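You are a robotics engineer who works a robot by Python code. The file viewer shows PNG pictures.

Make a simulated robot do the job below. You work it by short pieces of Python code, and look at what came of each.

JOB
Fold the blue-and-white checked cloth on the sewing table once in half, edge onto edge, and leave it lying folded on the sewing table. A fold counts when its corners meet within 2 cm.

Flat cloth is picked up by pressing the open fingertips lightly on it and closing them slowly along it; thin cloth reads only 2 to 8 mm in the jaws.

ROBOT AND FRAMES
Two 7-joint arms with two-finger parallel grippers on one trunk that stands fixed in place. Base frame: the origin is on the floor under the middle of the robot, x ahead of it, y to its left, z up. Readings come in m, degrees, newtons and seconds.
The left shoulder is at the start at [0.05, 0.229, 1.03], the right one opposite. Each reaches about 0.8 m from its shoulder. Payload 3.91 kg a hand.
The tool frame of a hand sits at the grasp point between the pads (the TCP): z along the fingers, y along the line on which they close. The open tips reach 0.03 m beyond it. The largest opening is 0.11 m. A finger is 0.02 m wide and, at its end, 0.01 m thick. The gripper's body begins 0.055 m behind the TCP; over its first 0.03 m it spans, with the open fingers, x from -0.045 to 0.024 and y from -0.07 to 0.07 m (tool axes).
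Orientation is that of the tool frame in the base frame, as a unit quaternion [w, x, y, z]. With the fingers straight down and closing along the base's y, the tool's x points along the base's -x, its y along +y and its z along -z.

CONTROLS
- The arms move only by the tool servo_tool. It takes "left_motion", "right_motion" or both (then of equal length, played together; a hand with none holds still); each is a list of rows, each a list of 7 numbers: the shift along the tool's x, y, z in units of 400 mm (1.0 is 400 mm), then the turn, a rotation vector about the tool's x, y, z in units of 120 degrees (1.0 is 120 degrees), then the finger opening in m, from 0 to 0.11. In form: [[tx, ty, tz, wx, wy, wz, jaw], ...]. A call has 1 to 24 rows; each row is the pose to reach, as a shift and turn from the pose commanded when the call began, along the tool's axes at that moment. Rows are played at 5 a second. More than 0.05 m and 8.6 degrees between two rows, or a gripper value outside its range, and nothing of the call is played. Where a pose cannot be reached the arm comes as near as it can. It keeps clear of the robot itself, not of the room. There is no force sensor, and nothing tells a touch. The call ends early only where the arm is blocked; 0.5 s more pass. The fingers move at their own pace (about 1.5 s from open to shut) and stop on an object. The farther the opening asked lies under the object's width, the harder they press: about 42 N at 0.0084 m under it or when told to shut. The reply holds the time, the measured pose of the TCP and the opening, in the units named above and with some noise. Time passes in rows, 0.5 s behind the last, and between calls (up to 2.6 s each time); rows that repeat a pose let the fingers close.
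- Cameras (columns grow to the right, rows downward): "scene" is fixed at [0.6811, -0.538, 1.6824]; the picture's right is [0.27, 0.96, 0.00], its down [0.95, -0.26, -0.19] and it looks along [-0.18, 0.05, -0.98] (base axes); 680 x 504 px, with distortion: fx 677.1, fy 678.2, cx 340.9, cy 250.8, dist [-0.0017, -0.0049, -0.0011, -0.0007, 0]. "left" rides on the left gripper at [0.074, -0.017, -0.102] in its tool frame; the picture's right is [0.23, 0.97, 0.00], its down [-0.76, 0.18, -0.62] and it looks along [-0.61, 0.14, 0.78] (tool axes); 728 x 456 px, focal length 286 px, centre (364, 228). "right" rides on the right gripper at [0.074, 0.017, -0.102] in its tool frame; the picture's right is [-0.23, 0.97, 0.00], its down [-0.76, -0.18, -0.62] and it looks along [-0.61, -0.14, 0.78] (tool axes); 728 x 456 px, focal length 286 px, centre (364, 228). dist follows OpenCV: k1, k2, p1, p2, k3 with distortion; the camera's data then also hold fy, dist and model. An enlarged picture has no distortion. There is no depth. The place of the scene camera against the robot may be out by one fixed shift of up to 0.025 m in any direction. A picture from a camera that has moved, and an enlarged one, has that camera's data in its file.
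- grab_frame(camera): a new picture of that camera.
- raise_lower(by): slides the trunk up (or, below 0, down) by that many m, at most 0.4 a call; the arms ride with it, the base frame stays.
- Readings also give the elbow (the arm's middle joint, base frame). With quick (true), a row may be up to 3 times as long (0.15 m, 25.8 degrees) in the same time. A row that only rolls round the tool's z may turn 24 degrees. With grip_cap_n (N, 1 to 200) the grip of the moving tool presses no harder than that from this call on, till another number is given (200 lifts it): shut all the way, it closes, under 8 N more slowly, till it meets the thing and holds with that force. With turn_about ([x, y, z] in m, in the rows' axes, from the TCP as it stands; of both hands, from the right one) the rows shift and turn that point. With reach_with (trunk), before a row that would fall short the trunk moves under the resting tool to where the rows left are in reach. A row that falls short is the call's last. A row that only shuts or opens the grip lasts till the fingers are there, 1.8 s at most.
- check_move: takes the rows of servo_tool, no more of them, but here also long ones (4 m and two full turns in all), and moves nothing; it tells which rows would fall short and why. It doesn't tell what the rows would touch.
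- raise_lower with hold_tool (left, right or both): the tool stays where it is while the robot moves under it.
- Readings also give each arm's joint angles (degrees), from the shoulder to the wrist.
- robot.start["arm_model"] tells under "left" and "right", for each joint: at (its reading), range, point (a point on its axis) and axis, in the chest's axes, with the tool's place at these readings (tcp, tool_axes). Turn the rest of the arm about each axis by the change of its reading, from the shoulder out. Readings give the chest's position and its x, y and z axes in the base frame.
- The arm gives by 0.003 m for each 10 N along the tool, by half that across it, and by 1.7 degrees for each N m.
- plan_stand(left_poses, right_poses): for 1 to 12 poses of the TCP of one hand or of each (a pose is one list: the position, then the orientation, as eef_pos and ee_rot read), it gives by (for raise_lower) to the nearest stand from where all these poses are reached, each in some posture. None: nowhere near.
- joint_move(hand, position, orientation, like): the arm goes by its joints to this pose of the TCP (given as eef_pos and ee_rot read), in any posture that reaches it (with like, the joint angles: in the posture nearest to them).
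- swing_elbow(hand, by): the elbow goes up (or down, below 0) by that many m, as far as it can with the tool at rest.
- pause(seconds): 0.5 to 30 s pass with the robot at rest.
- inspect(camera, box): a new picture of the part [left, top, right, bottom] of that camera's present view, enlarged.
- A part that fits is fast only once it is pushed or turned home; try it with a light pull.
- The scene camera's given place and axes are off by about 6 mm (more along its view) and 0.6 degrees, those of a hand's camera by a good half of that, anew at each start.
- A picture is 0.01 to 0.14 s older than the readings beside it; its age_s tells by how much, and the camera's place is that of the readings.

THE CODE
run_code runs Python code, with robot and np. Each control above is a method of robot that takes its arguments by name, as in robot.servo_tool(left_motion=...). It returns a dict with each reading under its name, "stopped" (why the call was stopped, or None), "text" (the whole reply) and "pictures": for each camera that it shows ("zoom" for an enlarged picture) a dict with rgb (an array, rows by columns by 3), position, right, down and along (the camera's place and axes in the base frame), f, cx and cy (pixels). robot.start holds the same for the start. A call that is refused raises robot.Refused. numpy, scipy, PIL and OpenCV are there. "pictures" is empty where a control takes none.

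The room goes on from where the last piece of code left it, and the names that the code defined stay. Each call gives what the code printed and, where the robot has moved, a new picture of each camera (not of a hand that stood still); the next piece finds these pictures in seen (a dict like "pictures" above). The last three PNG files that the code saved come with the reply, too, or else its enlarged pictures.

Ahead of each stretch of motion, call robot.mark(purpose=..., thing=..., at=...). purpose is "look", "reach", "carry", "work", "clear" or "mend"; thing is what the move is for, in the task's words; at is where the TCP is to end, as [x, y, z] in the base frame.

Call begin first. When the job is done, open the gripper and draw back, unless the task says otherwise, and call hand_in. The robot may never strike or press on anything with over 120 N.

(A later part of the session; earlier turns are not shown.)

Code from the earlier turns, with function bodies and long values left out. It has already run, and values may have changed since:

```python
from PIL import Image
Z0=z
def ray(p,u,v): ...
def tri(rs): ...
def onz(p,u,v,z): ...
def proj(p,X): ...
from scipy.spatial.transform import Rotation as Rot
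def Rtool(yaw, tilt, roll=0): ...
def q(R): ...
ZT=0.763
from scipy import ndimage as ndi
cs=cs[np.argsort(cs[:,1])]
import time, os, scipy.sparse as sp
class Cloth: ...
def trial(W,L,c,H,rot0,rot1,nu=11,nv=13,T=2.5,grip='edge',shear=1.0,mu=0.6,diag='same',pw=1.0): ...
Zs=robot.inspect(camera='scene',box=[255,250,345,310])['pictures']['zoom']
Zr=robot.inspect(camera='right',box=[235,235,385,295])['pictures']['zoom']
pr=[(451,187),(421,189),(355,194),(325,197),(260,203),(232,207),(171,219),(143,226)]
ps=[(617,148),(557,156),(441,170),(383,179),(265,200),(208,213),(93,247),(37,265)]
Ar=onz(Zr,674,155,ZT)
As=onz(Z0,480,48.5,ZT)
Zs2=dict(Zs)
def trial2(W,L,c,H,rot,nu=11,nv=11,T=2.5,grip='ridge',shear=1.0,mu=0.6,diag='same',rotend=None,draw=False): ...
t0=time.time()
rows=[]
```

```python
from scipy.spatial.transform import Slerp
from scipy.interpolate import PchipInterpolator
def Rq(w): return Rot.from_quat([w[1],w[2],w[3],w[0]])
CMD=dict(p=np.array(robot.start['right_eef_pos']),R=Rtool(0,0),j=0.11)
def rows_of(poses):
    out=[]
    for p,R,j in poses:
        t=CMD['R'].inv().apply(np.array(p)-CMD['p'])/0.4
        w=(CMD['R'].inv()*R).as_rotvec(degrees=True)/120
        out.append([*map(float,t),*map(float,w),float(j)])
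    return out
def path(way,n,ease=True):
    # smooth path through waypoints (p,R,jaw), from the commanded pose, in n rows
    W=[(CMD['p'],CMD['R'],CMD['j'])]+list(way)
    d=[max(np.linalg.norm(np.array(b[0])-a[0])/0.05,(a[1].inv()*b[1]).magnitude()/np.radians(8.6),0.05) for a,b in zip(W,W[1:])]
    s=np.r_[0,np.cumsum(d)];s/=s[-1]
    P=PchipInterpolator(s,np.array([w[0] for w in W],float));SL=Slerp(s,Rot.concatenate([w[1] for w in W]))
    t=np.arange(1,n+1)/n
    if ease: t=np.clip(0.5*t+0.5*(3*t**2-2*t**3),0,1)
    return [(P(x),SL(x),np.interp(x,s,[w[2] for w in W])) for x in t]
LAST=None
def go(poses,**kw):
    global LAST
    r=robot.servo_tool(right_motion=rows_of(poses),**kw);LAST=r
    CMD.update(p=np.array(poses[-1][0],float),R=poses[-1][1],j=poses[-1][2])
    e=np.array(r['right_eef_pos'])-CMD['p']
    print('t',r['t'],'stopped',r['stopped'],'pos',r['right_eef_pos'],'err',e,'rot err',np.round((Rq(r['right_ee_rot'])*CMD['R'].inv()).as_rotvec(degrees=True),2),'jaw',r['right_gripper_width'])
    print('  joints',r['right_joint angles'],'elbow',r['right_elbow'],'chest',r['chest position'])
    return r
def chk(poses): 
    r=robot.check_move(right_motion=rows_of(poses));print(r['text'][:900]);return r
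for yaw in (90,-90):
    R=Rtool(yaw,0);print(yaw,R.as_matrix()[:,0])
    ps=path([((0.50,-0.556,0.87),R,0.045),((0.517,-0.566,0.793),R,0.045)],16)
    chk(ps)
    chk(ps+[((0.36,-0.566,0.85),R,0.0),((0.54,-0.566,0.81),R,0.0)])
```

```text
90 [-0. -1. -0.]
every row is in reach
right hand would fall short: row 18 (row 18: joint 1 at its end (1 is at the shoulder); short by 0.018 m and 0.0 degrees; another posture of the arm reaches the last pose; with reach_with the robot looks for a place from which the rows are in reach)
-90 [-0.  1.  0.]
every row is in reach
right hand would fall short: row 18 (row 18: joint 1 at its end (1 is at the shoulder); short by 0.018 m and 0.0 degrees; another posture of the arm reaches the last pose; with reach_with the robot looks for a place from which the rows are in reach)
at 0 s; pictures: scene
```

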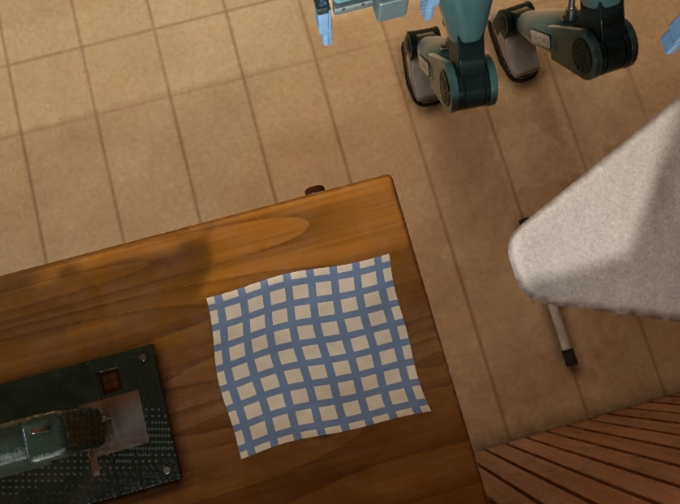

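```python
from scipy.optimize import least_squares
AM=robot.start['arm_model']['right']
def fk(qd,cz=1.0308,am=AM):
    T=np.eye(4);pts=[]
    for a,p,q0,qq in zip(am['axis'],am['point'],am['at'],qd):
        a=np.array(a)/np.linalg.norm(a);p=np.array(p)
        pts.append((T@np.r_[p,1])[:3]+[0,0,cz])
        R=Rot.from_rotvec(a*np.radians(qq-q0)).as_matrix();M=np.eye(4);M[:3,:3]=R;M[:3,3]=p-R@p;T=T@M
    P=(T@np.r_[am['tcp'],1])[:3]+[0,0,cz];R=T[:3,:3]@np.array(am['tool_axes']).T
    return P,Rot.from_matrix(R),pts
RG=np.array(AM['range'])
def ik(p,R,q0,cz=1.0308,w=1e-4):
    def f(x):
        P,Q,_=fk(x,cz);return np.r_[(P-p)*10,(Q*R.inv()).as_rotvec(),w*(x-q0)]
    s=least_squares(f,np.clip(q0,RG[:,0]+1,RG[:,1]-1),bounds=(RG[:,0],RG[:,1]));return s.x,np.linalg.norm(s.fun[:6])
for yaw in (90,-90):
    R=Rtool(yaw,0)
    for seed in ([24.7,126,-14,123,125,-84,19],[60,70,-60,60,90,-90,0],[80,40,-70,50,90,-90,0]):
        qq=np.array(seed,float)
        print(yaw,seed)
        for p in ((0.50,-0.556,0.87),(0.517,-0.566,0.793),(0.36,-0.566,0.85),(0.54,-0.566,0.81)):
            qq,e=ik(np.array(p),R,qq);print('   ',p,np.round(qq),round(e,4),fk(qq)[2][3])
```

```text
90 [24.7, 126, -14, 123, 125, -84, 19]
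    (0.5, -0.556, 0.87) [  74.   60.  -53.   56.   70. -104.  -99.] 0.0002 [ 0.2137 -0.4906  0.9952]
    (0.517, -0.566, 0.793) [  68.   55.  -55.   46.   69.  -94. -104.] 0.0 [ 0.2307 -0.4746  0.9715]
    (0.36, -0.566, 0.85) [ 63.  92. -62.  90.  91. -91. -91.] 0.0 [ 0.0605 -0.5394  1.0359]
    (0.54, -0.566, 0.81) [  80.   50.  -71.   34.   77.  -91. -108.] 0.0002 [ 0.2603 -0.4555  0.9999]
90 [60, 70, -60, 60, 90, -90, 0]
    (0.5, -0.556, 0.87) [  80.   62.  -66.   56.   77. -100.  -98.] 0.0001 [ 0.2096 -0.4947  1.0113]
    (0.517, -0.566, 0.793) [  74.   57.  -67.   46.   77.  -90. -103.] 0.0 [ 0.2292 -0.4787  0.986 ]
    (0.36, -0.566, 0.85) [ 71.  92. -70.  90.  91. -91. -91.] 0.0 [ 0.0605 -0.5394  1.0343]
    (0.54, -0.566, 0.81) [  82.   51.  -76.   34.   81.  -90. -108.] 0.0002 [ 0.2599 -0.4564  1.0049]
90 [80, 40, -70, 50, 90, -90, 0]
    (0.5, -0.556, 0.87) [ 85.  63. -75.  56.  82. -98. -98.] 0.0001 [ 0.2076 -0.4966  1.0228]
    (0.517, -0.566, 0.793) [  78.   58.  -76.   46.   83.  -88. -103.] 0.0 [ 0.229  -0.4805  0.9966]
    (0.36, -0.566, 0.85) [ 78.  92. -76.  90.  90. -91. -91.] 0.0 [ 0.0605 -0.5394  1.0332]
    (0.54, -0.566, 0.81) [  83.   51.  -80.   34.   84.  -89. -107.] 0.0002 [ 0.2598 -0.457   1.0088]
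-90 [24.7, 126, -14, 123, 125, -84, 19]
    (0.5, -0.556, 0.87) [  70.   59.  -46.   56.   66. -106.   80.] 0.0001 [ 0.2171 -0.4868  0.9852]
    (0.517, -0.566, 0.793) [ 66.  54. -47.  46.  64. -96.  75.] 0.0 [ 0.2325 -0.471   0.9628]
    (0.36, -0.566, 0.85) [ 58.  92. -57.  90.  91. -91.  89.] 0.0001 [ 0.0606 -0.5394  1.0368]
    (0.54, -0.566, 0.81) [ 79.  50. -68.  34.  75. -92.  72.] 0.0002 [ 0.2607 -0.4547  0.9972]
-90 [60, 70, -60, 60, 90, -90, 0]
    (0.5, -0.556, 0.87) [  76.   61.  -59.   56.   74. -102.   81.] 0.0001 [ 0.2119 -0.4926  1.0023]
    (0.517, -0.566, 0.793) [ 71.  56. -60.  46.  73. -92.  76.] 0.0 [ 0.23   -0.4765  0.978 ]
    (0.36, -0.566, 0.85) [ 66.  92. -66.  90.  91. -91.  89.] 0.0 [ 0.0606 -0.5394  1.0351]
    (0.54, -0.566, 0.81) [ 81.  50. -73.  34.  79. -90.  72.] 0.0002 [ 0.2603 -0.4558  1.002 ]
-90 [80, 40, -70, 50, 90, -90, 0]
    (0.5, -0.556, 0.87) [ 83.  63. -70.  56.  80. -99.  82.] 0.0001 [ 0.2087 -0.4956  1.0168]
    (0.517, -0.566, 0.793) [ 76.  57. -71.  46.  80. -89.  77.] 0.0 [ 0.2292 -0.4796  0.9911]
    (0.36, -0.566, 0.85) [ 74.  92. -73.  90.  90. -91.  89.] 0.0 [ 0.0606 -0.5394  1.0338]
    (0.54, -0.566, 0.81) [ 82.  51. -78.  34.  82. -89.  72.] 0.0002 [ 0.2601 -0.4565  1.0067]
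at 0 s; pictures: none, as the robot has not moved
```

```python
q0=np.array(robot.start['right_joint angles']);R=Rtool(-90,0)
q1,e=ik(np.array([0.505,-0.56,0.865]),R,np.array([70,65,-55,56,72,-100,80.]));print(q1,e)
for t in np.linspace(0,1,9):
    P,Q,pts=fk(q0+(q1-q0)*t);print(P,Q.as_matrix()[:,2],pts[3])
```

```text
[  74.945    59.3746  -55.2457   53.2499   70.5324 -102.3968   79.419 ] 9.357821742221029e-06
[ 0.2812 -0.3999  0.9902] [-0.0001  0.0007 -1.    ] [-0.0072 -0.4821  1.2016]
[ 0.3104 -0.4476  0.9935] [ 0.1073  0.0391 -0.9935] [-0.0053 -0.5062  1.1596]
[ 0.3356 -0.4926  0.9849] [ 0.1778  0.0666 -0.9818] [ 0.0066 -0.524   1.1179]
[ 0.3601 -0.5302  0.9658] [ 0.2121  0.0862 -0.9734] [ 0.028  -0.535   1.0791]
[ 0.3861 -0.5571  0.9398] [ 0.2136  0.099  -0.9719] [ 0.0578 -0.5392  1.0457]
[ 0.4146 -0.5722  0.9118] [ 0.1867  0.1024 -0.9771] [ 0.0941 -0.5363  1.0196]
[ 0.4449 -0.5761  0.8872] [ 0.1373  0.0911 -0.9863] [ 0.1348 -0.5265  1.0024]
[ 0.4756 -0.5711  0.8704] [ 0.0723  0.0588 -0.9956] [ 0.1773 -0.51    0.9948]
[ 0.505 -0.56   0.865] [ 0. -0. -1.] [ 0.2191 -0.4874  0.9971]
at 0 s; pictures: none, as the robot has not moved
```

```python
RG0=Rtool(-90,0)
robot.mark(purpose='reach',thing='blue-and-white checked cloth',at=[0.517,-0.566,0.793])
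r=robot.joint_move(hand='right',position=[0.505,-0.56,0.865],orientation=q(RG0),like=[float(x) for x in q1])
print(r['text'])
CMD.update(p=np.array([0.505,-0.56,0.865]),R=RG0,j=0.11)
```

```text
t: 2.9
left_eef_pos: [0.4133, -0.0516, 1.0396]
left_ee_rot: [0.001, -0.001, 1.0, 0.0]
left_gripper_width: 0.11
left_joint angles: [101.6, 0.4, -66.5, 77.5, 97.1, -115.2, 81.2]
left_elbow: [0.3496, 0.2134, 1.0988]
right_eef_pos: [0.5042, -0.5599, 0.8644]
right_ee_rot: [0.001, 0.706, 0.708, 0.001]
right_gripper_width: 0.11
right_joint angles: [73.1, 58.9, -51.3, 53.7, 68.3, -103.5, 79.1]
right_elbow: [0.22, -0.484, 0.9901]
trunk travel left (down, up): [-0.25, 0.253]
chest position: [0.0015, 0.0003, 1.0291]
chest axes: [[1.0, 0.0001, 0.0], [-0.0001, 1.0, 0.0], [0.0, 0.0, 1.0]]
at 3 s; pictures: scene, right
```

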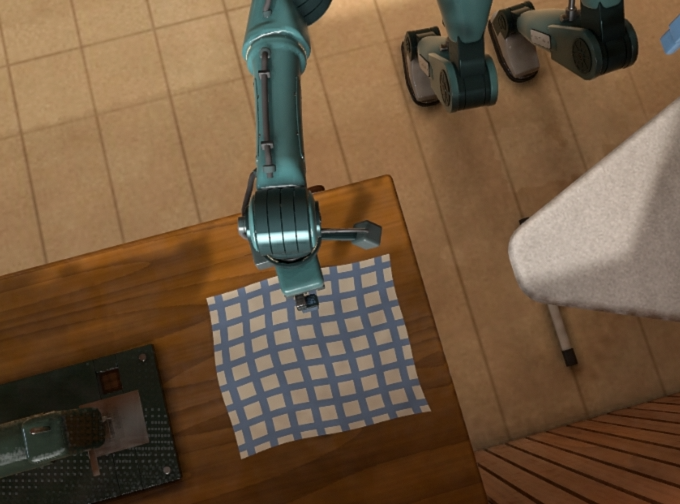

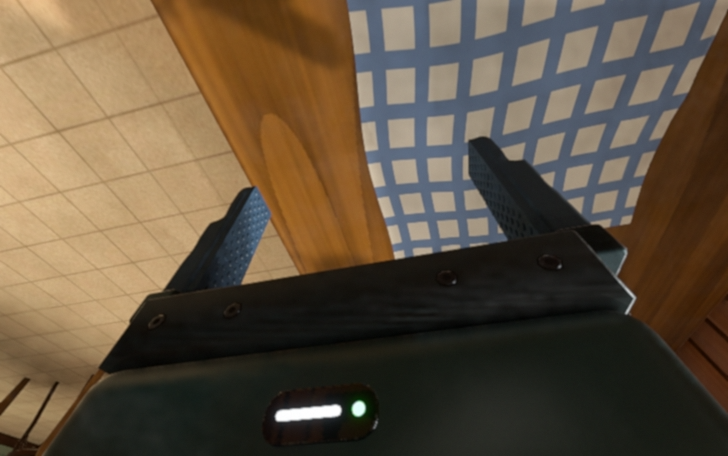

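```python
H1=seen['right'];print({k:v for k,v in H1.items() if k!='rgb'})
im=H1['rgb'].astype(float)
white=(im[...,2]>70)&(im[...,0]>im[...,2]+3)&(im[...,2]/(im[...,0]+1)>0.62)
lab,n=ndi.label(ndi.binary_opening(white,iterations=1))
obs=[]
for i in range(1,n+1):
    m=lab==i;vv,uu=np.nonzero(m)
    if 150<len(uu)<2500 and uu.min()>365 and vv.min()>1 and vv.max()<215:
        obs.append((uu,vv))
def cen(z):
    out=[]
    for uu,vv in obs:
        d=H1['along'][None]+np.outer((uu-H1['cx'])/H1['f'],H1['right'])+np.outer((vv-H1['cy'])/H1['f'],H1['down'])
        s=(z-H1['position'][2])/d[:,2];P=H1['position']+d*s[:,None];w=s**3
        out.append((*((P*w[:,None]).sum(0)/w.sum())[:2],w.sum()/H1['f']**2/(H1['position'][2]-z)))
    return np.array(out)
c0=cen(ZT);ok=(c0[:,2]>0.9*np.median(c0[:,2]))&(c0[:,2]<1.15*np.median(c0[:,2]))
idx=np.array([np.argmin(np.linalg.norm(cs[:,:2]-c[:2],axis=1)) for c in c0])
ok&=np.linalg.norm(c0[:,:2]-cs[idx,:2],axis=1)<0.01
print(ok.sum(),len(ok))
for z in (0.754,0.757,0.76,0.763,0.766,0.769,0.772):
    d=cen(z)[ok,:2]-cs[idx[ok],:2];print(z,d.mean(0),d.std(0))
print('near edge',[onz(H1,*uv,ZT) for uv in ((354,55),(359,108),(366,152))])
print('C',onz(H1,631,223,ZT))
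Zh=robot.inspect(camera='right',box=[330,20,530,260])['pictures']['zoom']
```

```text
{'position': array([ 0.5204, -0.4858,  0.9678]), 'right': array([ 0.9742, -0.2254,  0.0019]), 'down': array([-0.1774, -0.7611,  0.6239]), 'along': array([-0.1392, -0.6082, -0.7815]), 'f': 285.9, 'cx': 364.0, 'cy': 228.0, 'age_s': 0.022}
25 33
0.754 [0.0048 0.0015] [0.0017 0.0012]
0.757 [0.0035 0.0028] [0.0008 0.0006]
0.76 [0.0021 0.0042] [0.0002 0.0003]
0.763 [0.0007 0.0055] [0.001  0.0007]
0.766 [-0.0006  0.0069] [0.0018 0.0012]
0.769 [-0.002   0.0083] [0.0027 0.0018]
0.772 [-0.0033  0.0096] [0.0036 0.0023]
near edge [array([ 0.5088, -0.5105,  0.763 ]), array([ 0.5043, -0.5417,  0.763 ]), array([ 0.502 , -0.5739,  0.763 ])]
C [ 0.7208 -0.6944  0.763 ]
at 3 s; pictures: 077_zoom.png
```

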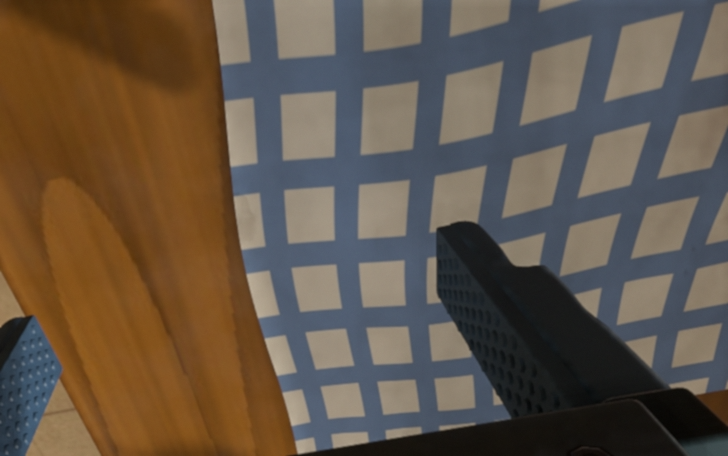

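```python
p=np.array(r['right_eef_pos']);Rm=Rq(r['right_ee_rot'])
for loc in ((0.01,0.055,0.03),(-0.01,0.055,0.03),(0.01,-0.055,0.03),(-0.01,-0.055,0.03)):
    print(loc,proj(Zh,p+Rm.apply(loc)))
print([onz(Zh,*uv,0.760) for uv in ((229,166),(233,195),(240,250),(246,273))])
Zf=robot.inspect(camera='right',box=[430,120,550,200])['pictures']['zoom']
Zg=robot.inspect(camera='right',box=[200,165,320,245])['pictures']['zoom']
for Z,y in ((Zf,0.055),(Zg,-0.055)):
    print([proj(Z,p+Rm.apply((x,y,0.03))) for x in (0.01,-0.01)],Z['f'])
```

```text
(0.01, 0.055, 0.03) [443.9137 231.9542]
(-0.01, 0.055, 0.03) [443.7994 300.3768]
(0.01, -0.055, 0.03) [ 43.51   317.9843]
(-0.01, -0.055, 0.03) [ 72.814  373.5797]
[array([ 0.5042, -0.5421,  0.76  ]), array([ 0.5032, -0.5526,  0.76  ]), array([ 0.5008, -0.5746,  0.76  ]), array([ 0.501, -0.585,  0.76 ])]
[array([261.7411, 125.8626]), array([261.3981, 331.1303])] 1629.6
[array([371.53  , 127.4528]), array([459.4421, 294.2391])] 1629.6
at 3 s; pictures: 078_zoom.png, 079_zoom.png
```

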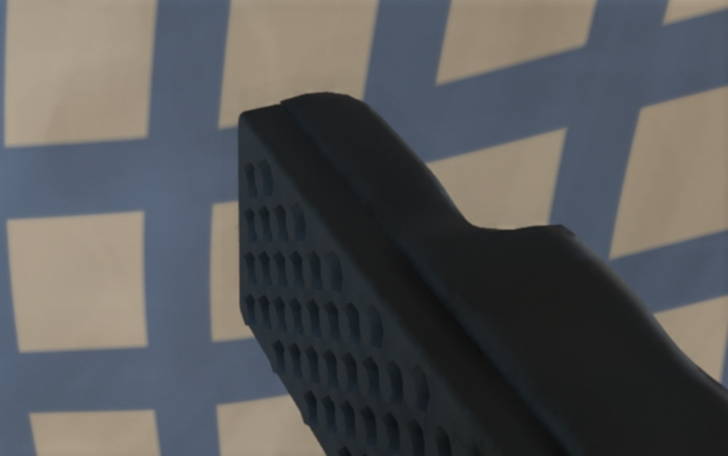

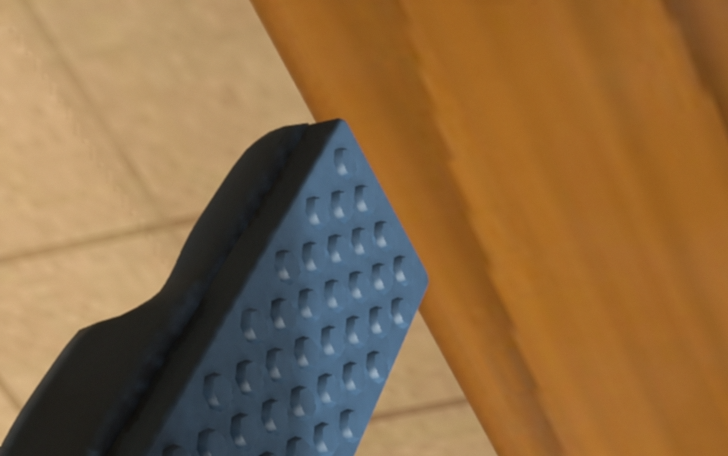

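```python
robot.mark(purpose='reach',thing='blue-and-white checked cloth',at=[0.524,-0.565,0.789])
ps=path([((0.522,-0.5645,0.82),RG0,0.044),((0.524,-0.565,0.789),RG0,0.044)],7)
ps=[(p,R,0.044) for p,R,j in ps]
r=go(ps)
Zh=robot.inspect(camera='right',box=[270,100,470,260])['pictures']['zoom']
```

```text
t 4.7 stopped None pos [0.5242, -0.5666, 0.7907] err [ 0.0002 -0.0016  0.0017] rot err [ 0.   -0.49 -0.16] jaw 0.0434
  joints [68.3, 52.8, -51.5, 42.2, 66.0, -93.6, 74.2] elbow [0.2425, -0.4676, 0.9677] chest [-0.0003, 0.0007, 1.0299]
at 5 s; pictures: scene, right, 081_zoom.png
```

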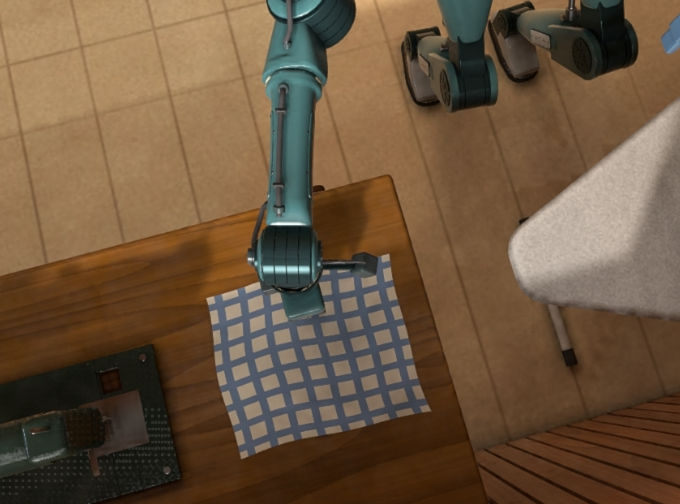

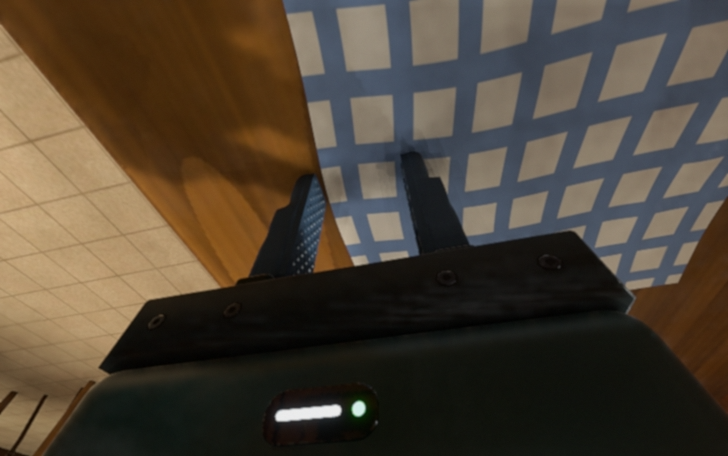

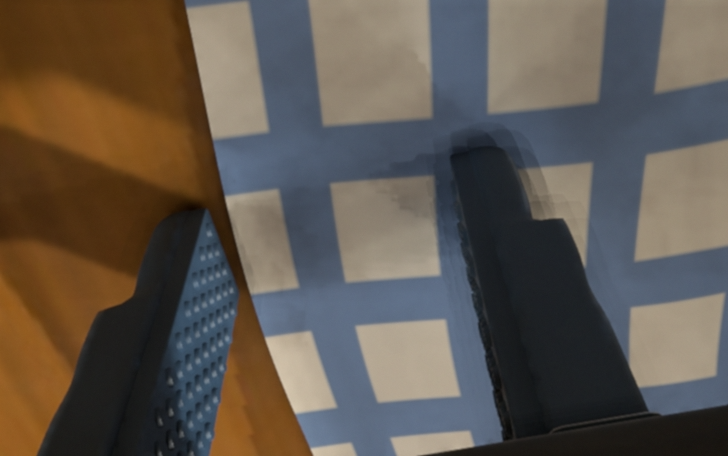

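```python
p=CMD['p'].copy()
r=go([(p,RG0,j) for j in np.r_[np.linspace(0.039,0.0,9),0.0]])
Zh=robot.inspect(camera='right',box=[270,100,470,260])['pictures']['zoom']
Zs=robot.inspect(camera='scene',box=[180,230,460,480])['pictures']['zoom']
```

```text
t 17.7 stopped None pos [0.5238, -0.5664, 0.7908] err [-0.0002 -0.0014  0.0018] rot err [ 0.16 -0.32 -0.  ] jaw 0.0051
  joints [68.5, 52.7, -51.4, 41.9, 65.9, -93.9, 74.0] elbow [0.2415, -0.4646, 0.9683] chest [-0.0001, 0.0007, 1.0298]
at 18 s; pictures: scene, right, 084_zoom.png, 085_zoom.png
```

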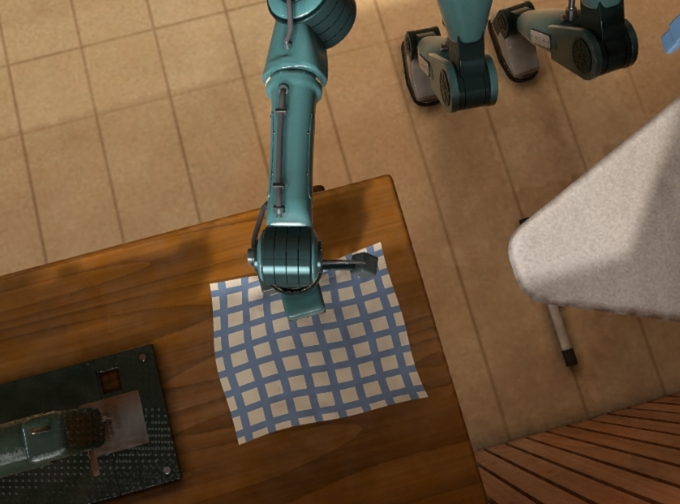

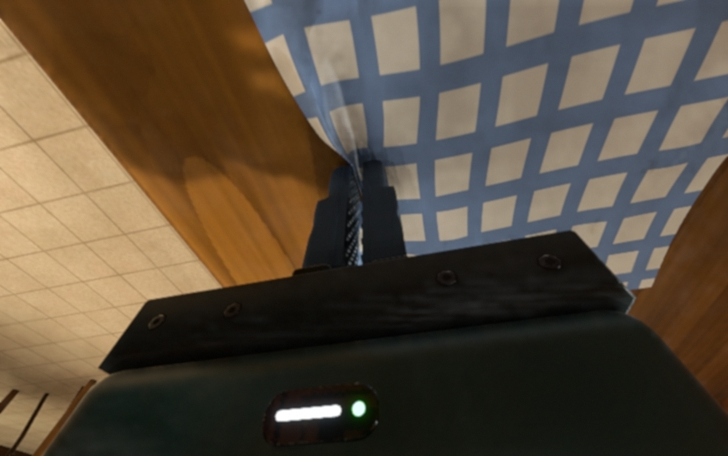

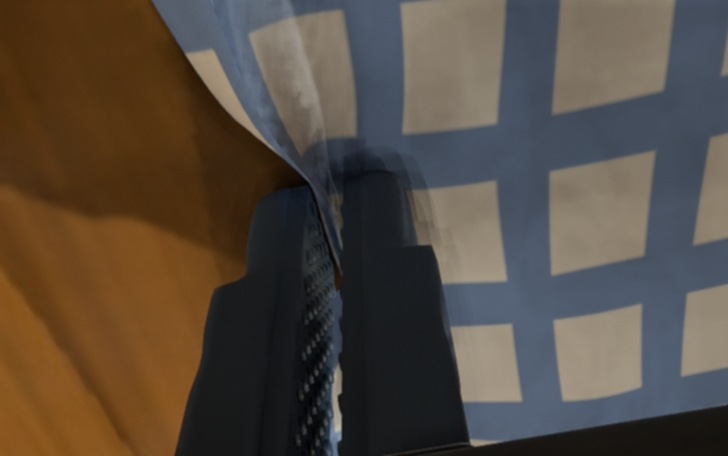

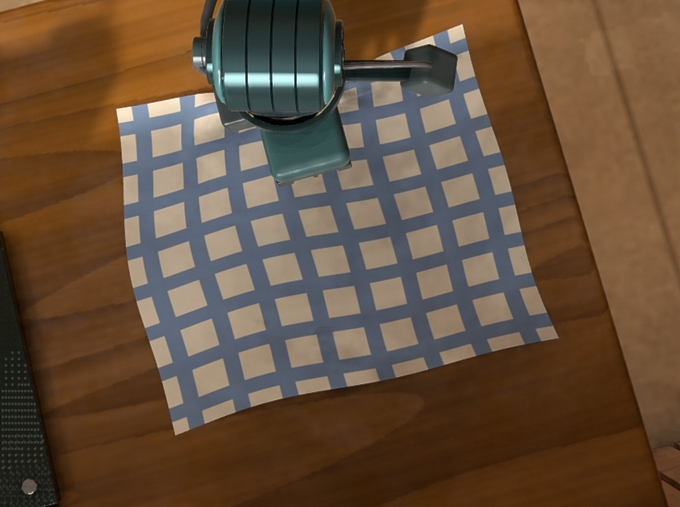

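```python
robot.mark(purpose='work',thing='blue-and-white checked cloth',at=[0.455,-0.565,0.835])
r=go(path([((0.505,-0.565,0.812),RG0,0.0),((0.455,-0.565,0.835),RG0,0.0)],7))
Zs=robot.inspect(camera='scene',box=[160,150,460,420])['pictures']['zoom']
Zl=robot.grab_frame(camera='left')['pictures']['left']
```

```text
t 19.5 stopped None pos [0.4548, -0.565, 0.8331] err [-0.0002  0.     -0.0019] rot err [ 0.   -0.16 -0.  ] jaw 0.0017
  joints [59.6, 70.1, -47.8, 69.1, 76.0, -98.5, 84.3] elbow [0.1598, -0.5149, 0.9842] chest [0.0002, 0.0001, 1.0333]
at 20 s; pictures: scene, right, 088_zoom.png
```

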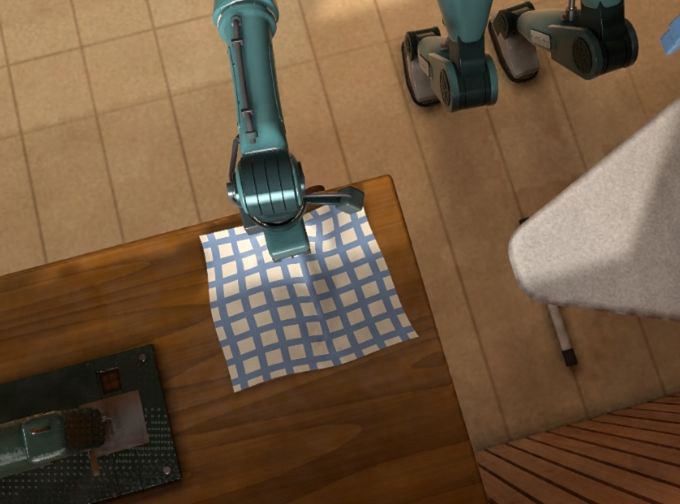

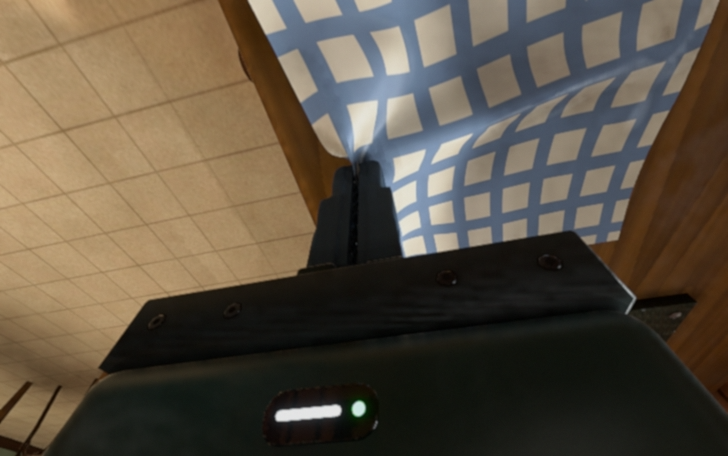

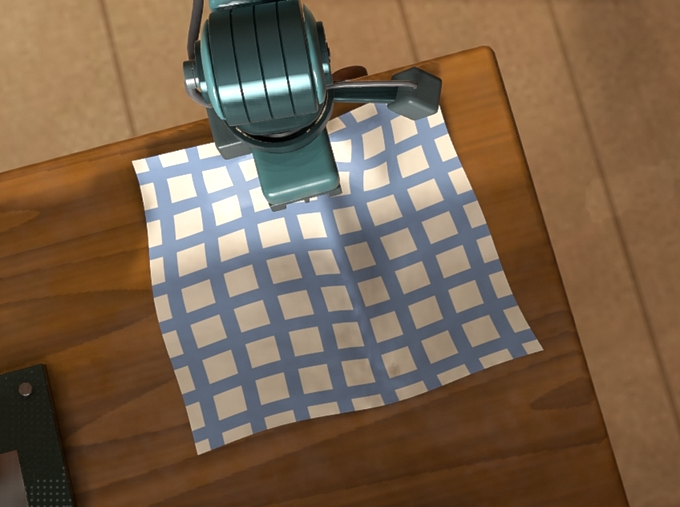

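```python
H2=seen['right'];S2=Zs
ZL2=robot.inspect(camera='left',box=[0,0,200,150])['pictures']['zoom']
Zh2=robot.inspect(camera='right',box=[250,30,490,230])['pictures']['zoom']
Image.fromarray(Zl['rgb']).save('l.png');Image.fromarray(ZL2['rgb']).save('l2.png');Image.fromarray(Zh2['rgb']).save('h2.png')
```

```text
at 20 s; pictures: l.png, l2.png, h2.png
```

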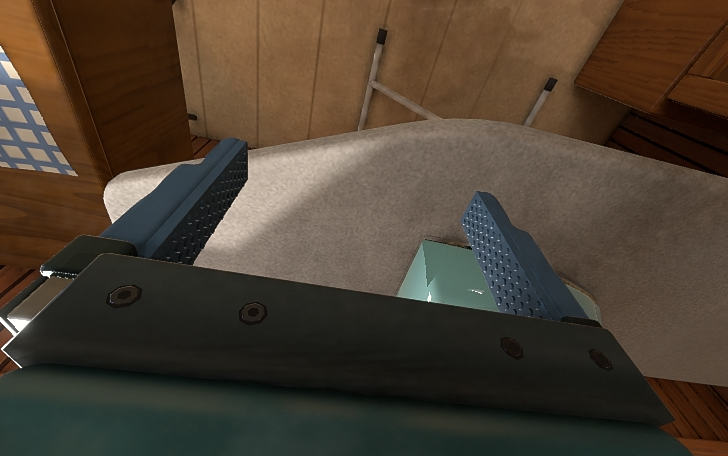

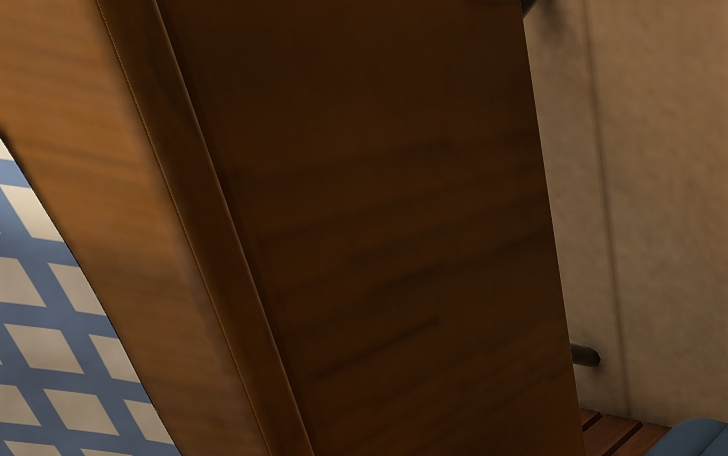

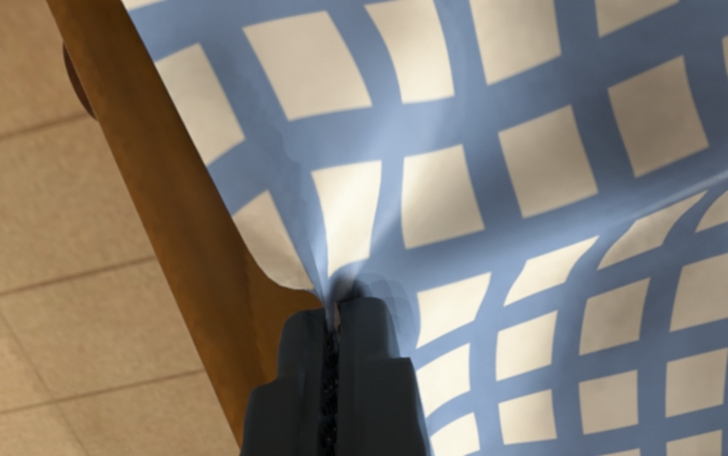

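```python
SOFF=np.array([-0.0156,-0.0088,-0.003]);ZT=0.7605
def cS(p): p=dict(p);p['position']=np.array(p['position'])+SOFF;return p
def cH(p): p=dict(p);p['position']=np.array(p['position'])+0.0023*p['right']+0.001*p['down'];return p
M={(1,2):((373,142),(307,65)),(1,3):((343,152),(347,200)),(2,2):((375,175),(412,50)),(2,3):((345,185),(437,197)),(2,5):((265,200),(445,370)),(2,6):((227,213),(450,435)),
(3,2):((383,211),(517,35)),(3,3):((346,221),(547,160)),(3,4):((312,227),(550,270)),(3,5):((273,232),(530,342)),(3,6):((232,245),(525,410)),(4,3):((356,256),(655,115)),(4,4):((323,263),(645,230)),(4,5):((284,271),(615,317)),(4,6):((243,283),(607,397))}
for k,(a,b) in M.items():
    X,e=tri([ray(cS(S2),*a),ray(cH(Zh2),*b)]);print(k,X-[0,0,ZT],round(e[0],4))
for n,uv in dict(D=(133,160),C=(198,454),B=(543,350),farmid=(372,409)).items(): print(n,onz(cS(S2),*uv,ZT))
```

```text
(1, 2) [ 0.46   -0.5096  0.0312] 0.001
(1, 3) [ 0.4633 -0.5324  0.0432] 0.0017
(2, 2) [ 0.4807 -0.5139  0.0153] 0.0008
(2, 3) [ 0.4829 -0.5384  0.0312] 0.0036
(2, 5) [ 0.4769 -0.5951  0.0142] 0.0008
(2, 6) [ 0.4762 -0.6248  0.0061] 0.0018
(3, 2) [ 0.5053 -0.5164  0.0045] 0.0024
(3, 3) [ 0.5078 -0.5429  0.0152] 0.0008
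(3, 4) [ 0.5063 -0.5675  0.0211] 0.001
(3, 5) [ 0.5013 -0.595   0.0093] 0.0004
(3, 6) [ 0.5004 -0.6271 -0.0018] 0.0001
(4, 3) [ 0.5338 -0.5417  0.0081] 0.0003
(4, 4) [ 0.5322 -0.5667  0.0116] 0.0009
(4, 5) [ 0.5286 -0.5958  0.0019] 0.0011
(4, 6) [ 0.5282 -0.627  -0.002 ] 0.0015
D [ 0.4196 -0.6822  0.7605]
C [ 0.6392 -0.6863  0.7605]
B [ 0.634  -0.43    0.7605]
farmid [ 0.6417 -0.5594  0.7605]
at 20 s; pictures: none, as the robot has not moved
```

```python
from scipy.interpolate import RegularGridInterpolator as RGI
meas={}
for k,(a,b) in M.items(): meas[k]=tri([ray(cS(S2),*a),ray(cH(Zh2),*b)])[0]-[0,0,ZT-0.001]
def lift(c,n,diag,shear=1.0,mu=0.6):
    W,L=0.257,0.218
    s=Cloth(W,L,n,n,c,shear=shear,mu=mu,diag=diag);m=n//2;i=s.idx;hv=L/(n-1)
    ids=[i(m,0),i(m,1),i(m,2)];loc=np.array([[0,-0.002,0],[0,0,hv],[0,0.002,0]]);p0=np.array([0,hv,0.001])
    st=s.X[ids].copy()
    def f0(t):
        P=st+(p0+loc-st)*t;P[:,2]=st[:,2]+(p0[2]+loc[:,2]-st[:,2])*np.sqrt(1-(1-t)**2);return P
    s.run(0.4,(ids,f0))
    dz=0.043-(hv-0.02)
    s.run(1.2,(ids,lambda t:p0+loc+[0,-0.069*t,dz*np.interp(t,[0,0.35,1],[0,0.5,1])]))
    e=s.X[ids].copy();s.run(0.4,(ids,lambda t:e))
    return s
print('meas',[round(v[2]*1000) for v in meas.values()])
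for n in (9,11,13):
  for diag in ('same','alt'):
    for c in (0.008,0.012,0.017,0.023):
        s=lift(c,n,diag);G=RGI((np.linspace(0,8,n),np.linspace(0,8,n)),s.X.reshape(n,n,3))
        z=np.array([G([k[1],k[0]])[0][2] for k in meas]);z2=np.array([G([8-k[1],k[0]])[0][2] for k in meas]);zm=np.array([v[2] for v in meas.values()])
        if np.std(z2-zm)<np.std(z-zm): z=z2
        print(n,diag,c,[round(x*1000) for x in z],round(1000*np.sqrt(np.mean((z-zm)**2)),1))
```

```text
meas [32, 44, 16, 32, 15, 7, 6, 16, 22, 10, -1, 9, 13, 3, -1]
9 same 0.008 [58, 62, 43, 36, 38, 35, 19, 18, 26, 13, 10, 6, 14, 6, 10] 15.0
9 same 0.012 [51, 62, 33, 38, 35, 38, 8, 13, 29, 18, 14, 6, 20, 8, 3] 13.7
9 same 0.017 [46, 63, 39, 37, 36, 38, 13, 16, 24, 17, 15, 6, 12, 5, 3] 13.9
9 same 0.023 [51, 62, 40, 42, 38, 40, 22, 18, 17, 16, 15, 1, 2, 3, 3] 15.7
9 alt 0.008 [49, 63, 32, 38, 38, 32, 6, 12, 35, 12, 6, 9, 32, 9, 1] 13.3
9 alt 0.012 [48, 63, 32, 38, 38, 32, 6, 12, 34, 12, 6, 8, 31, 8, 0] 13.0
9 alt 0.017 [47, 63, 32, 38, 38, 32, 7, 12, 32, 12, 7, 8, 26, 8, 0] 12.6
9 alt 0.023 [48, 63, 34, 38, 38, 34, 10, 14, 31, 14, 10, 9, 24, 9, 1] 13.2
11 same 0.008 [49, 56, 29, 33, 32, 23, 8, 17, 34, 15, 6, 8, 26, 8, 1] 10.2
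11 same 0.012 [48, 55, 28, 32, 32, 24, 8, 17, 34, 15, 6, 9, 27, 8, 1] 10.1
11 same 0.017 [46, 55, 31, 34, 33, 30, 13, 19, 32, 17, 10, 8, 24, 9, 2] 11.1
11 same 0.023 [42, 56, 36, 41, 35, 33, 25, 23, 18, 16, 14, 6, 4, 4, 2] 12.9
11 alt 0.008 [48, 56, 29, 32, 32, 29, 13, 18, 27, 18, 13, 8, 14, 8, 7] 10.7
11 alt 0.012 [41, 52, 29, 33, 33, 29, 11, 12, 18, 12, 11, 3, 12, 3, 1] 9.4
11 alt 0.017 [30, 47, 27, 33, 33, 27, 7, 10, 19, 10, 7, 2, 15, 2, 0] 8.2
11 alt 0.023 [34, 49, 28, 34, 34, 28, 10, 12, 19, 12, 10, 3, 13, 3, 0] 8.8
13 same 0.008 [39, 51, 22, 32, 27, 13, 5, 17, 37, 13, 2, 8, 30, 7, 0] 7.6
13 same 0.012 [40, 51, 22, 31, 28, 23, 6, 17, 37, 15, 5, 9, 31, 9, 1] 8.9
13 same 0.017 [37, 51, 24, 33, 30, 27, 9, 19, 33, 16, 8, 9, 24, 8, 2] 8.8
13 same 0.023 [40, 52, 33, 36, 34, 34, 18, 19, 17, 16, 16, 3, 4, 4, 3] 11.8
13 alt 0.008 [36, 50, 21, 27, 27, 22, 3, 14, 37, 13, 3, 7, 30, 6, 0] 8.3
13 alt 0.012 [35, 50, 22, 28, 28, 22, 4, 14, 38, 14, 4, 8, 33, 8, 0] 9.0
13 alt 0.017 [37, 50, 24, 29, 29, 24, 6, 16, 33, 16, 6, 8, 26, 8, 0] 8.3
13 alt 0.023 [39, 51, 29, 31, 31, 29, 10, 17, 29, 17, 10, 8, 21, 8, 2] 9.4
at 20 s; pictures: none, as the robot has not moved
```

```python
Zj=robot.inspect(camera='right',box=[295,110,415,215])['pictures']['zoom']
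a=Zj['rgb'].astype(float)/255
Image.fromarray((a**0.55*255).astype(np.uint8)).save('j.png')
Zk=robot.inspect(camera='scene',box=[190,180,380,320])['pictures']['zoom']
Image.fromarray(Zk['rgb']).save('k.png')
```

```text
at 20 s; pictures: j.png, k.png
```

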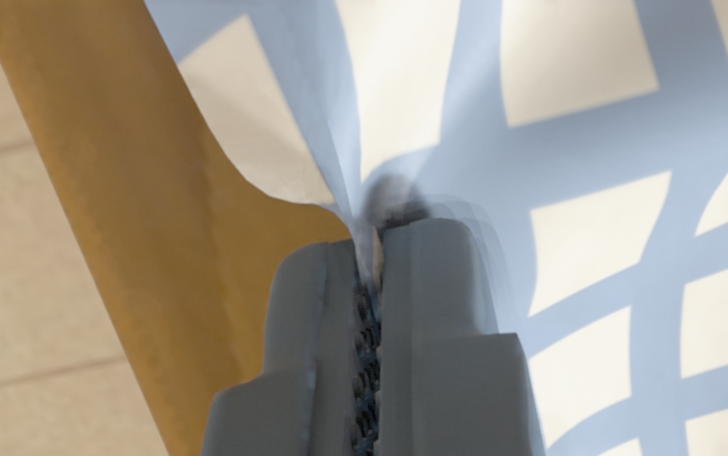

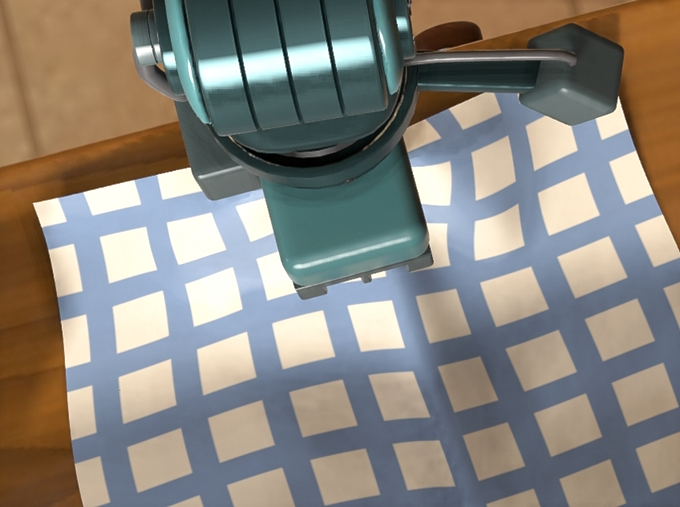

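```python
t0=time.time()
print('meas',[round(v[2]*1000) for v in meas.values()])
for n in (17,):
  for diag,shear in (('same',1.0),('same',0.02),('alt',0.02),('alt',0.003)):
    for c in (0.008,0.012,0.017,0.022):
        s=lift(c,n,diag,shear=shear,mu=0.4);G=RGI((np.linspace(0,8,n),np.linspace(0,8,n)),s.X.reshape(n,n,3))
        z=np.array([G([k[1],k[0]])[0][2] for k in meas]);z2=np.array([G([8-k[1],k[0]])[0][2] for k in meas]);zm=np.array([v[2] for v in meas.values()])
        if np.std(z2-zm)<np.std(z-zm): z=z2
        print(n,diag,shear,c,[round(x*1000) for x in z],round(1000*np.sqrt(np.mean((z-zm)**2)),1),'corners',np.round(s.X[[0,s.idx(n-1,0)],0],3))
print(time.time()-t0)
```

```text
meas [32, 44, 16, 32, 15, 7, 6, 16, 22, 10, -1, 9, 13, 3, -1]
17 same 1.0 0.008 [26, 44, 9, 24, 26, 7, 1, 11, 33, 11, 0, 3, 21, 3, 0] 6.1 corners [-0.108  0.102]
17 same 1.0 0.012 [26, 46, 11, 26, 27, 7, 0, 12, 35, 14, 1, 5, 26, 5, 0] 6.8 corners [-0.101  0.101]
17 same 1.0 0.017 [31, 47, 20, 27, 30, 9, 5, 14, 32, 18, 2, 6, 24, 7, 0] 6.5 corners [-0.103  0.104]
17 same 1.0 0.022 [35, 50, 30, 32, 31, 25, 15, 15, 13, 12, 8, 3, 2, 0, 0] 8.9 corners [-0.106  0.104]
17 same 0.02 0.008 [11, 35, 12, 13, 14, 1, 0, 2, 26, 4, 0, 0, 18, 0, 0] 9.6 corners [-0.106  0.098]
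17 same 0.02 0.012 [13, 33, 6, 13, 16, 1, 0, 4, 25, 6, 0, 0, 16, 1, 0] 9.4 corners [-0.107  0.102]
17 same 0.02 0.017 [15, 34, 5, 16, 18, 3, 0, 7, 23, 7, 0, 3, 12, 1, 0] 8.3 corners [-0.108  0.106]
17 same 0.02 0.022 [17, 36, 7, 21, 19, 4, 1, 10, 20, 8, 0, 4, 10, 2, 0] 6.5 corners [-0.109  0.108]
17 alt 0.02 0.008 [11, 36, 10, 13, 13, 10, 0, 5, 26, 5, 0, 0, 18, 0, 0] 9.2 corners [-0.101  0.101]
17 alt 0.02 0.012 [14, 35, 6, 14, 14, 6, 0, 5, 25, 5, 0, 1, 16, 1, 0] 8.6 corners [-0.105  0.105]
17 alt 0.02 0.017 [15, 35, 4, 18, 18, 4, 0, 8, 23, 8, 0, 2, 12, 2, 0] 7.8 corners [-0.109  0.109]
17 alt 0.02 0.022 [17, 37, 6, 21, 21, 6, 1, 9, 21, 9, 1, 3, 10, 3, 0] 6.7 corners [-0.11  0.11]
17 alt 0.003 0.008 [8, 28, 0, 11, 11, 0, 0, 2, 20, 2, 0, 0, 9, 0, 0] 11.6 corners [-0.092  0.092]
17 alt 0.003 0.012 [9, 29, 1, 11, 11, 1, 0, 2, 19, 2, 0, 0, 9, 0, 0] 11.2 corners [-0.093  0.093]
17 alt 0.003 0.017 [10, 30, 1, 13, 13, 1, 0, 4, 18, 4, 0, 0, 8, 0, 0] 10.6 corners [-0.094  0.094]
17 alt 0.003 0.022 [13, 33, 3, 15, 15, 3, 0, 5, 18, 5, 0, 1, 7, 1, 0] 9.3 corners [-0.095  0.095]
13.600708484649658
at 20 s; pictures: none, as the robot has not moved
```

```python
from scipy.spatial import cKDTree
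import copy
class Cloth2(Cloth):
    th=0.0025;muc=0.5;edge=None
    def run(s,dur,pins=None,dt=5e-4,damp=3):
        X,V=s.X,s.V;n=int(dur/dt);T=s.T;N=len(X);NT=len(T)
        if pins:
            ids,fn=pins;ts=np.linspace(0,1,61);PP=np.array([fn(t) for t in ts])
        h=max(s.W/(s.nu-1),s.L/(s.nv-1));C0=s.X0[T].mean(1)
        if not hasattr(s,'side'): s.side=np.zeros((N,NT),np.int8)
        for it in range(n):
            if it%12==0:
                P=X[T];nn=np.cross(P[:,1]-P[:,0],P[:,2]-P[:,0]);A2=np.linalg.norm(nn,axis=1);nn/=A2[:,None]
                pr=cKDTree(X).sparse_distance_matrix(cKDTree(P.mean(1)),0.85*h,output_type='ndarray')
                vi,ti=pr['i'],pr['j'];k=np.linalg.norm(s.X0[vi]-C0[ti],axis=1)>1.2*h;vi,ti=vi[k],ti[k]
                Pt=P[ti];nt=nn[ti];w=X[vi]
                b=np.stack([(np.cross(Pt[:,(a+1)%3]-w,Pt[:,(a+2)%3]-w)*nt).sum(1) for a in range(3)],1)/A2[ti][:,None]
                sd=((w-Pt[:,0])*nt).sum(1);k=b.min(1)>-0.12
                vi,ti,b,sd,nt=vi[k],ti[k],b[k],sd[k],nt[k]
                old=s.side[vi,ti];sg=np.where((old!=0)&(sd*old>-0.002),old,np.sign(sd)).astype(np.int8)
                s.side[:]=0;s.side[vi,ti]=sg
                k=sd*sg<s.th+0.003;vi,ti,b,nt,sg=vi[k],ti[k],b[k],nt[k],sg[k];nt=nt*sg[:,None];m_=len(vi)
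                if m_:
                    J=sp.csr_matrix((np.c_[np.ones(m_),-b].ravel(),np.c_[vi,T[ti]].ravel(),np.arange(0,4*m_+1,4)),shape=(m_,N));JT=J.T.tocsr()
            d=s.D@X;l=np.sqrt((d*d).sum(1));u=d/l[:,None]
            f=s.k*(l-s.l0)+30*((s.D@V)*u).sum(1)
            A=-(s.DT@(u*f[:,None]))-s.Q@(X+0.002*V);A[:,2]-=9.81
            if m_:
                g=s.th-((J@X)*nt).sum(1);rv=J@V;vn=(rv*nt).sum(1)
                fn_=np.where(g>0,np.maximum(3e4*np.minimum(g,0.003)-80*vn,0),0);vt=rv-vn[:,None]*nt;sv=np.sqrt((vt*vt).sum(1))+1e-9
                A+=JT@(nt*fn_[:,None]-vt*(np.minimum(s.muc*fn_/sv,350))[:,None])
            V+=dt*(A-damp*V)
            pen=-(X[:,2]+dt*V[:,2]);m=pen>0
            if s.edge is not None: m&=(X[:,1]>s.edge)&(X[:,2]>-0.004)
            dvn=np.where(m,np.minimum(pen/dt,np.maximum(-V[:,2],0)+0.1),0);V[:,2]+=dvn
            vt=np.sqrt(V[:,0]**2+V[:,1]**2)+1e-12;V[:,:2]*=np.maximum(0,1-s.mu*dvn/vt)[:,None]
            if pins:
                a=(it+1)/n*60;i=min(int(a),59);V[ids]=(PP[i]+(PP[i+1]-PP[i])*(a-i)-X[ids])/dt
            X+=dt*V
def mk(c,shear,diag='same',n=17,mu=0.4):
    s=Cloth2(0.257,0.218,n,n,c,shear=shear,mu=mu,diag=diag);return s
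def pinch(s,ids,p0,loc):
    st=s.X[ids].copy()
    def f0(t):
        P=st+(p0+loc-st)*t;P[:,2]=st[:,2]+(p0[2]+loc[:,2]-st[:,2])*np.sqrt(1-(1-t)**2);return P
    s.run(0.4,(ids,f0))
def carry(s,ids,loc,way,T,ims=None,k=3):
    # way rows: u,v,z,rot about u, yaw
    way=np.array(way,float);d=np.r_[0,np.cumsum(np.linalg.norm(np.diff(way[:,:3],axis=0),axis=1)+1e-3)];F=PchipInterpolator(d/d[-1],way)
    def f(t):
        w=F(t);return w[:3]+Rot.from_euler('xz',[-w[3],w[4]],degrees=True).apply(loc)
    for i in range(k):
        s.run(T/k,(ids,lambda t:f((i+t)/k)))
        if ims is not None: ims.append(s.draw())
def midstate(c,shear,diag='same',n=17):
    s=mk(c,shear,diag,n);m=n//2;i=s.idx;hv=0.218/(n-1)
    ids=[i(m,0),i(m,1),i(m,2)];loc=np.array([[0,-0.002,0],[0,0,hv*0.98],[0,0.002,0]])
    s.X[:,1]+=0.069;pinch(s,ids,np.array([0,0.069+hv,0.001]),loc)
    carry(s,ids,loc,[[0,0.069+hv,0.001,0,0],[0,0.05+hv,0.022,0,0],[0,hv,0.044,0,0]],0.8,k=1)
    return s,ids,loc,hv
t0=time.time();rows=[];ST={}
for c,sh in ((0.02,1.0),(0.02,0.1)):
    ST[c,sh]=midstate(c,sh)
    for H,rot in ((0.06,40),(0.095,40)):
        s,ids,loc,hv=copy.deepcopy(ST[c,sh]);ims=[s.draw()];far=s.X[s.idx(8,16),1]
        carry(s,ids,loc,[[0,hv,0.044,0,0],[0,0.06,H,rot,0],[0,0.12,H,rot,0],[0,far-0.045,H*0.6,rot/2,0],[0,far-0.02,0.012,0,0]],2.0,ims,k=4)
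        s.run(0.6);ims.append(s.draw());rows.append(np.hstack(ims));print(c,sh,H,rot,np.round(np.array(s.err())*100,1).tolist(),time.time()-t0)
Image.fromarray(np.vstack(rows)).save('sim.png')
```

```text
0.02 1.0 0.06 40 [[-0.0, -0.0, 0.2], [-0.0, -0.0, 0.2], [-5.0, -7.0, -0.0]] 2.7441043853759766
0.02 1.0 0.095 40 [[-0.0, 2.7, 0.0], [-1.3, 1.1, 0.3], [-12.0, -11.6, -0.0]] 4.513091087341309
0.02 0.1 0.06 40 [[0.1, -0.0, 0.2], [0.1, -0.0, 0.2], [0.1, -0.0, 0.2]] 7.284048795700073
0.02 0.1 0.095 40 [[-0.0, -0.0, 0.2], [-0.0, -0.0, 0.2], [-0.0, -0.0, 0.2]] 8.868088245391846
at 20 s; pictures: sim.png
```

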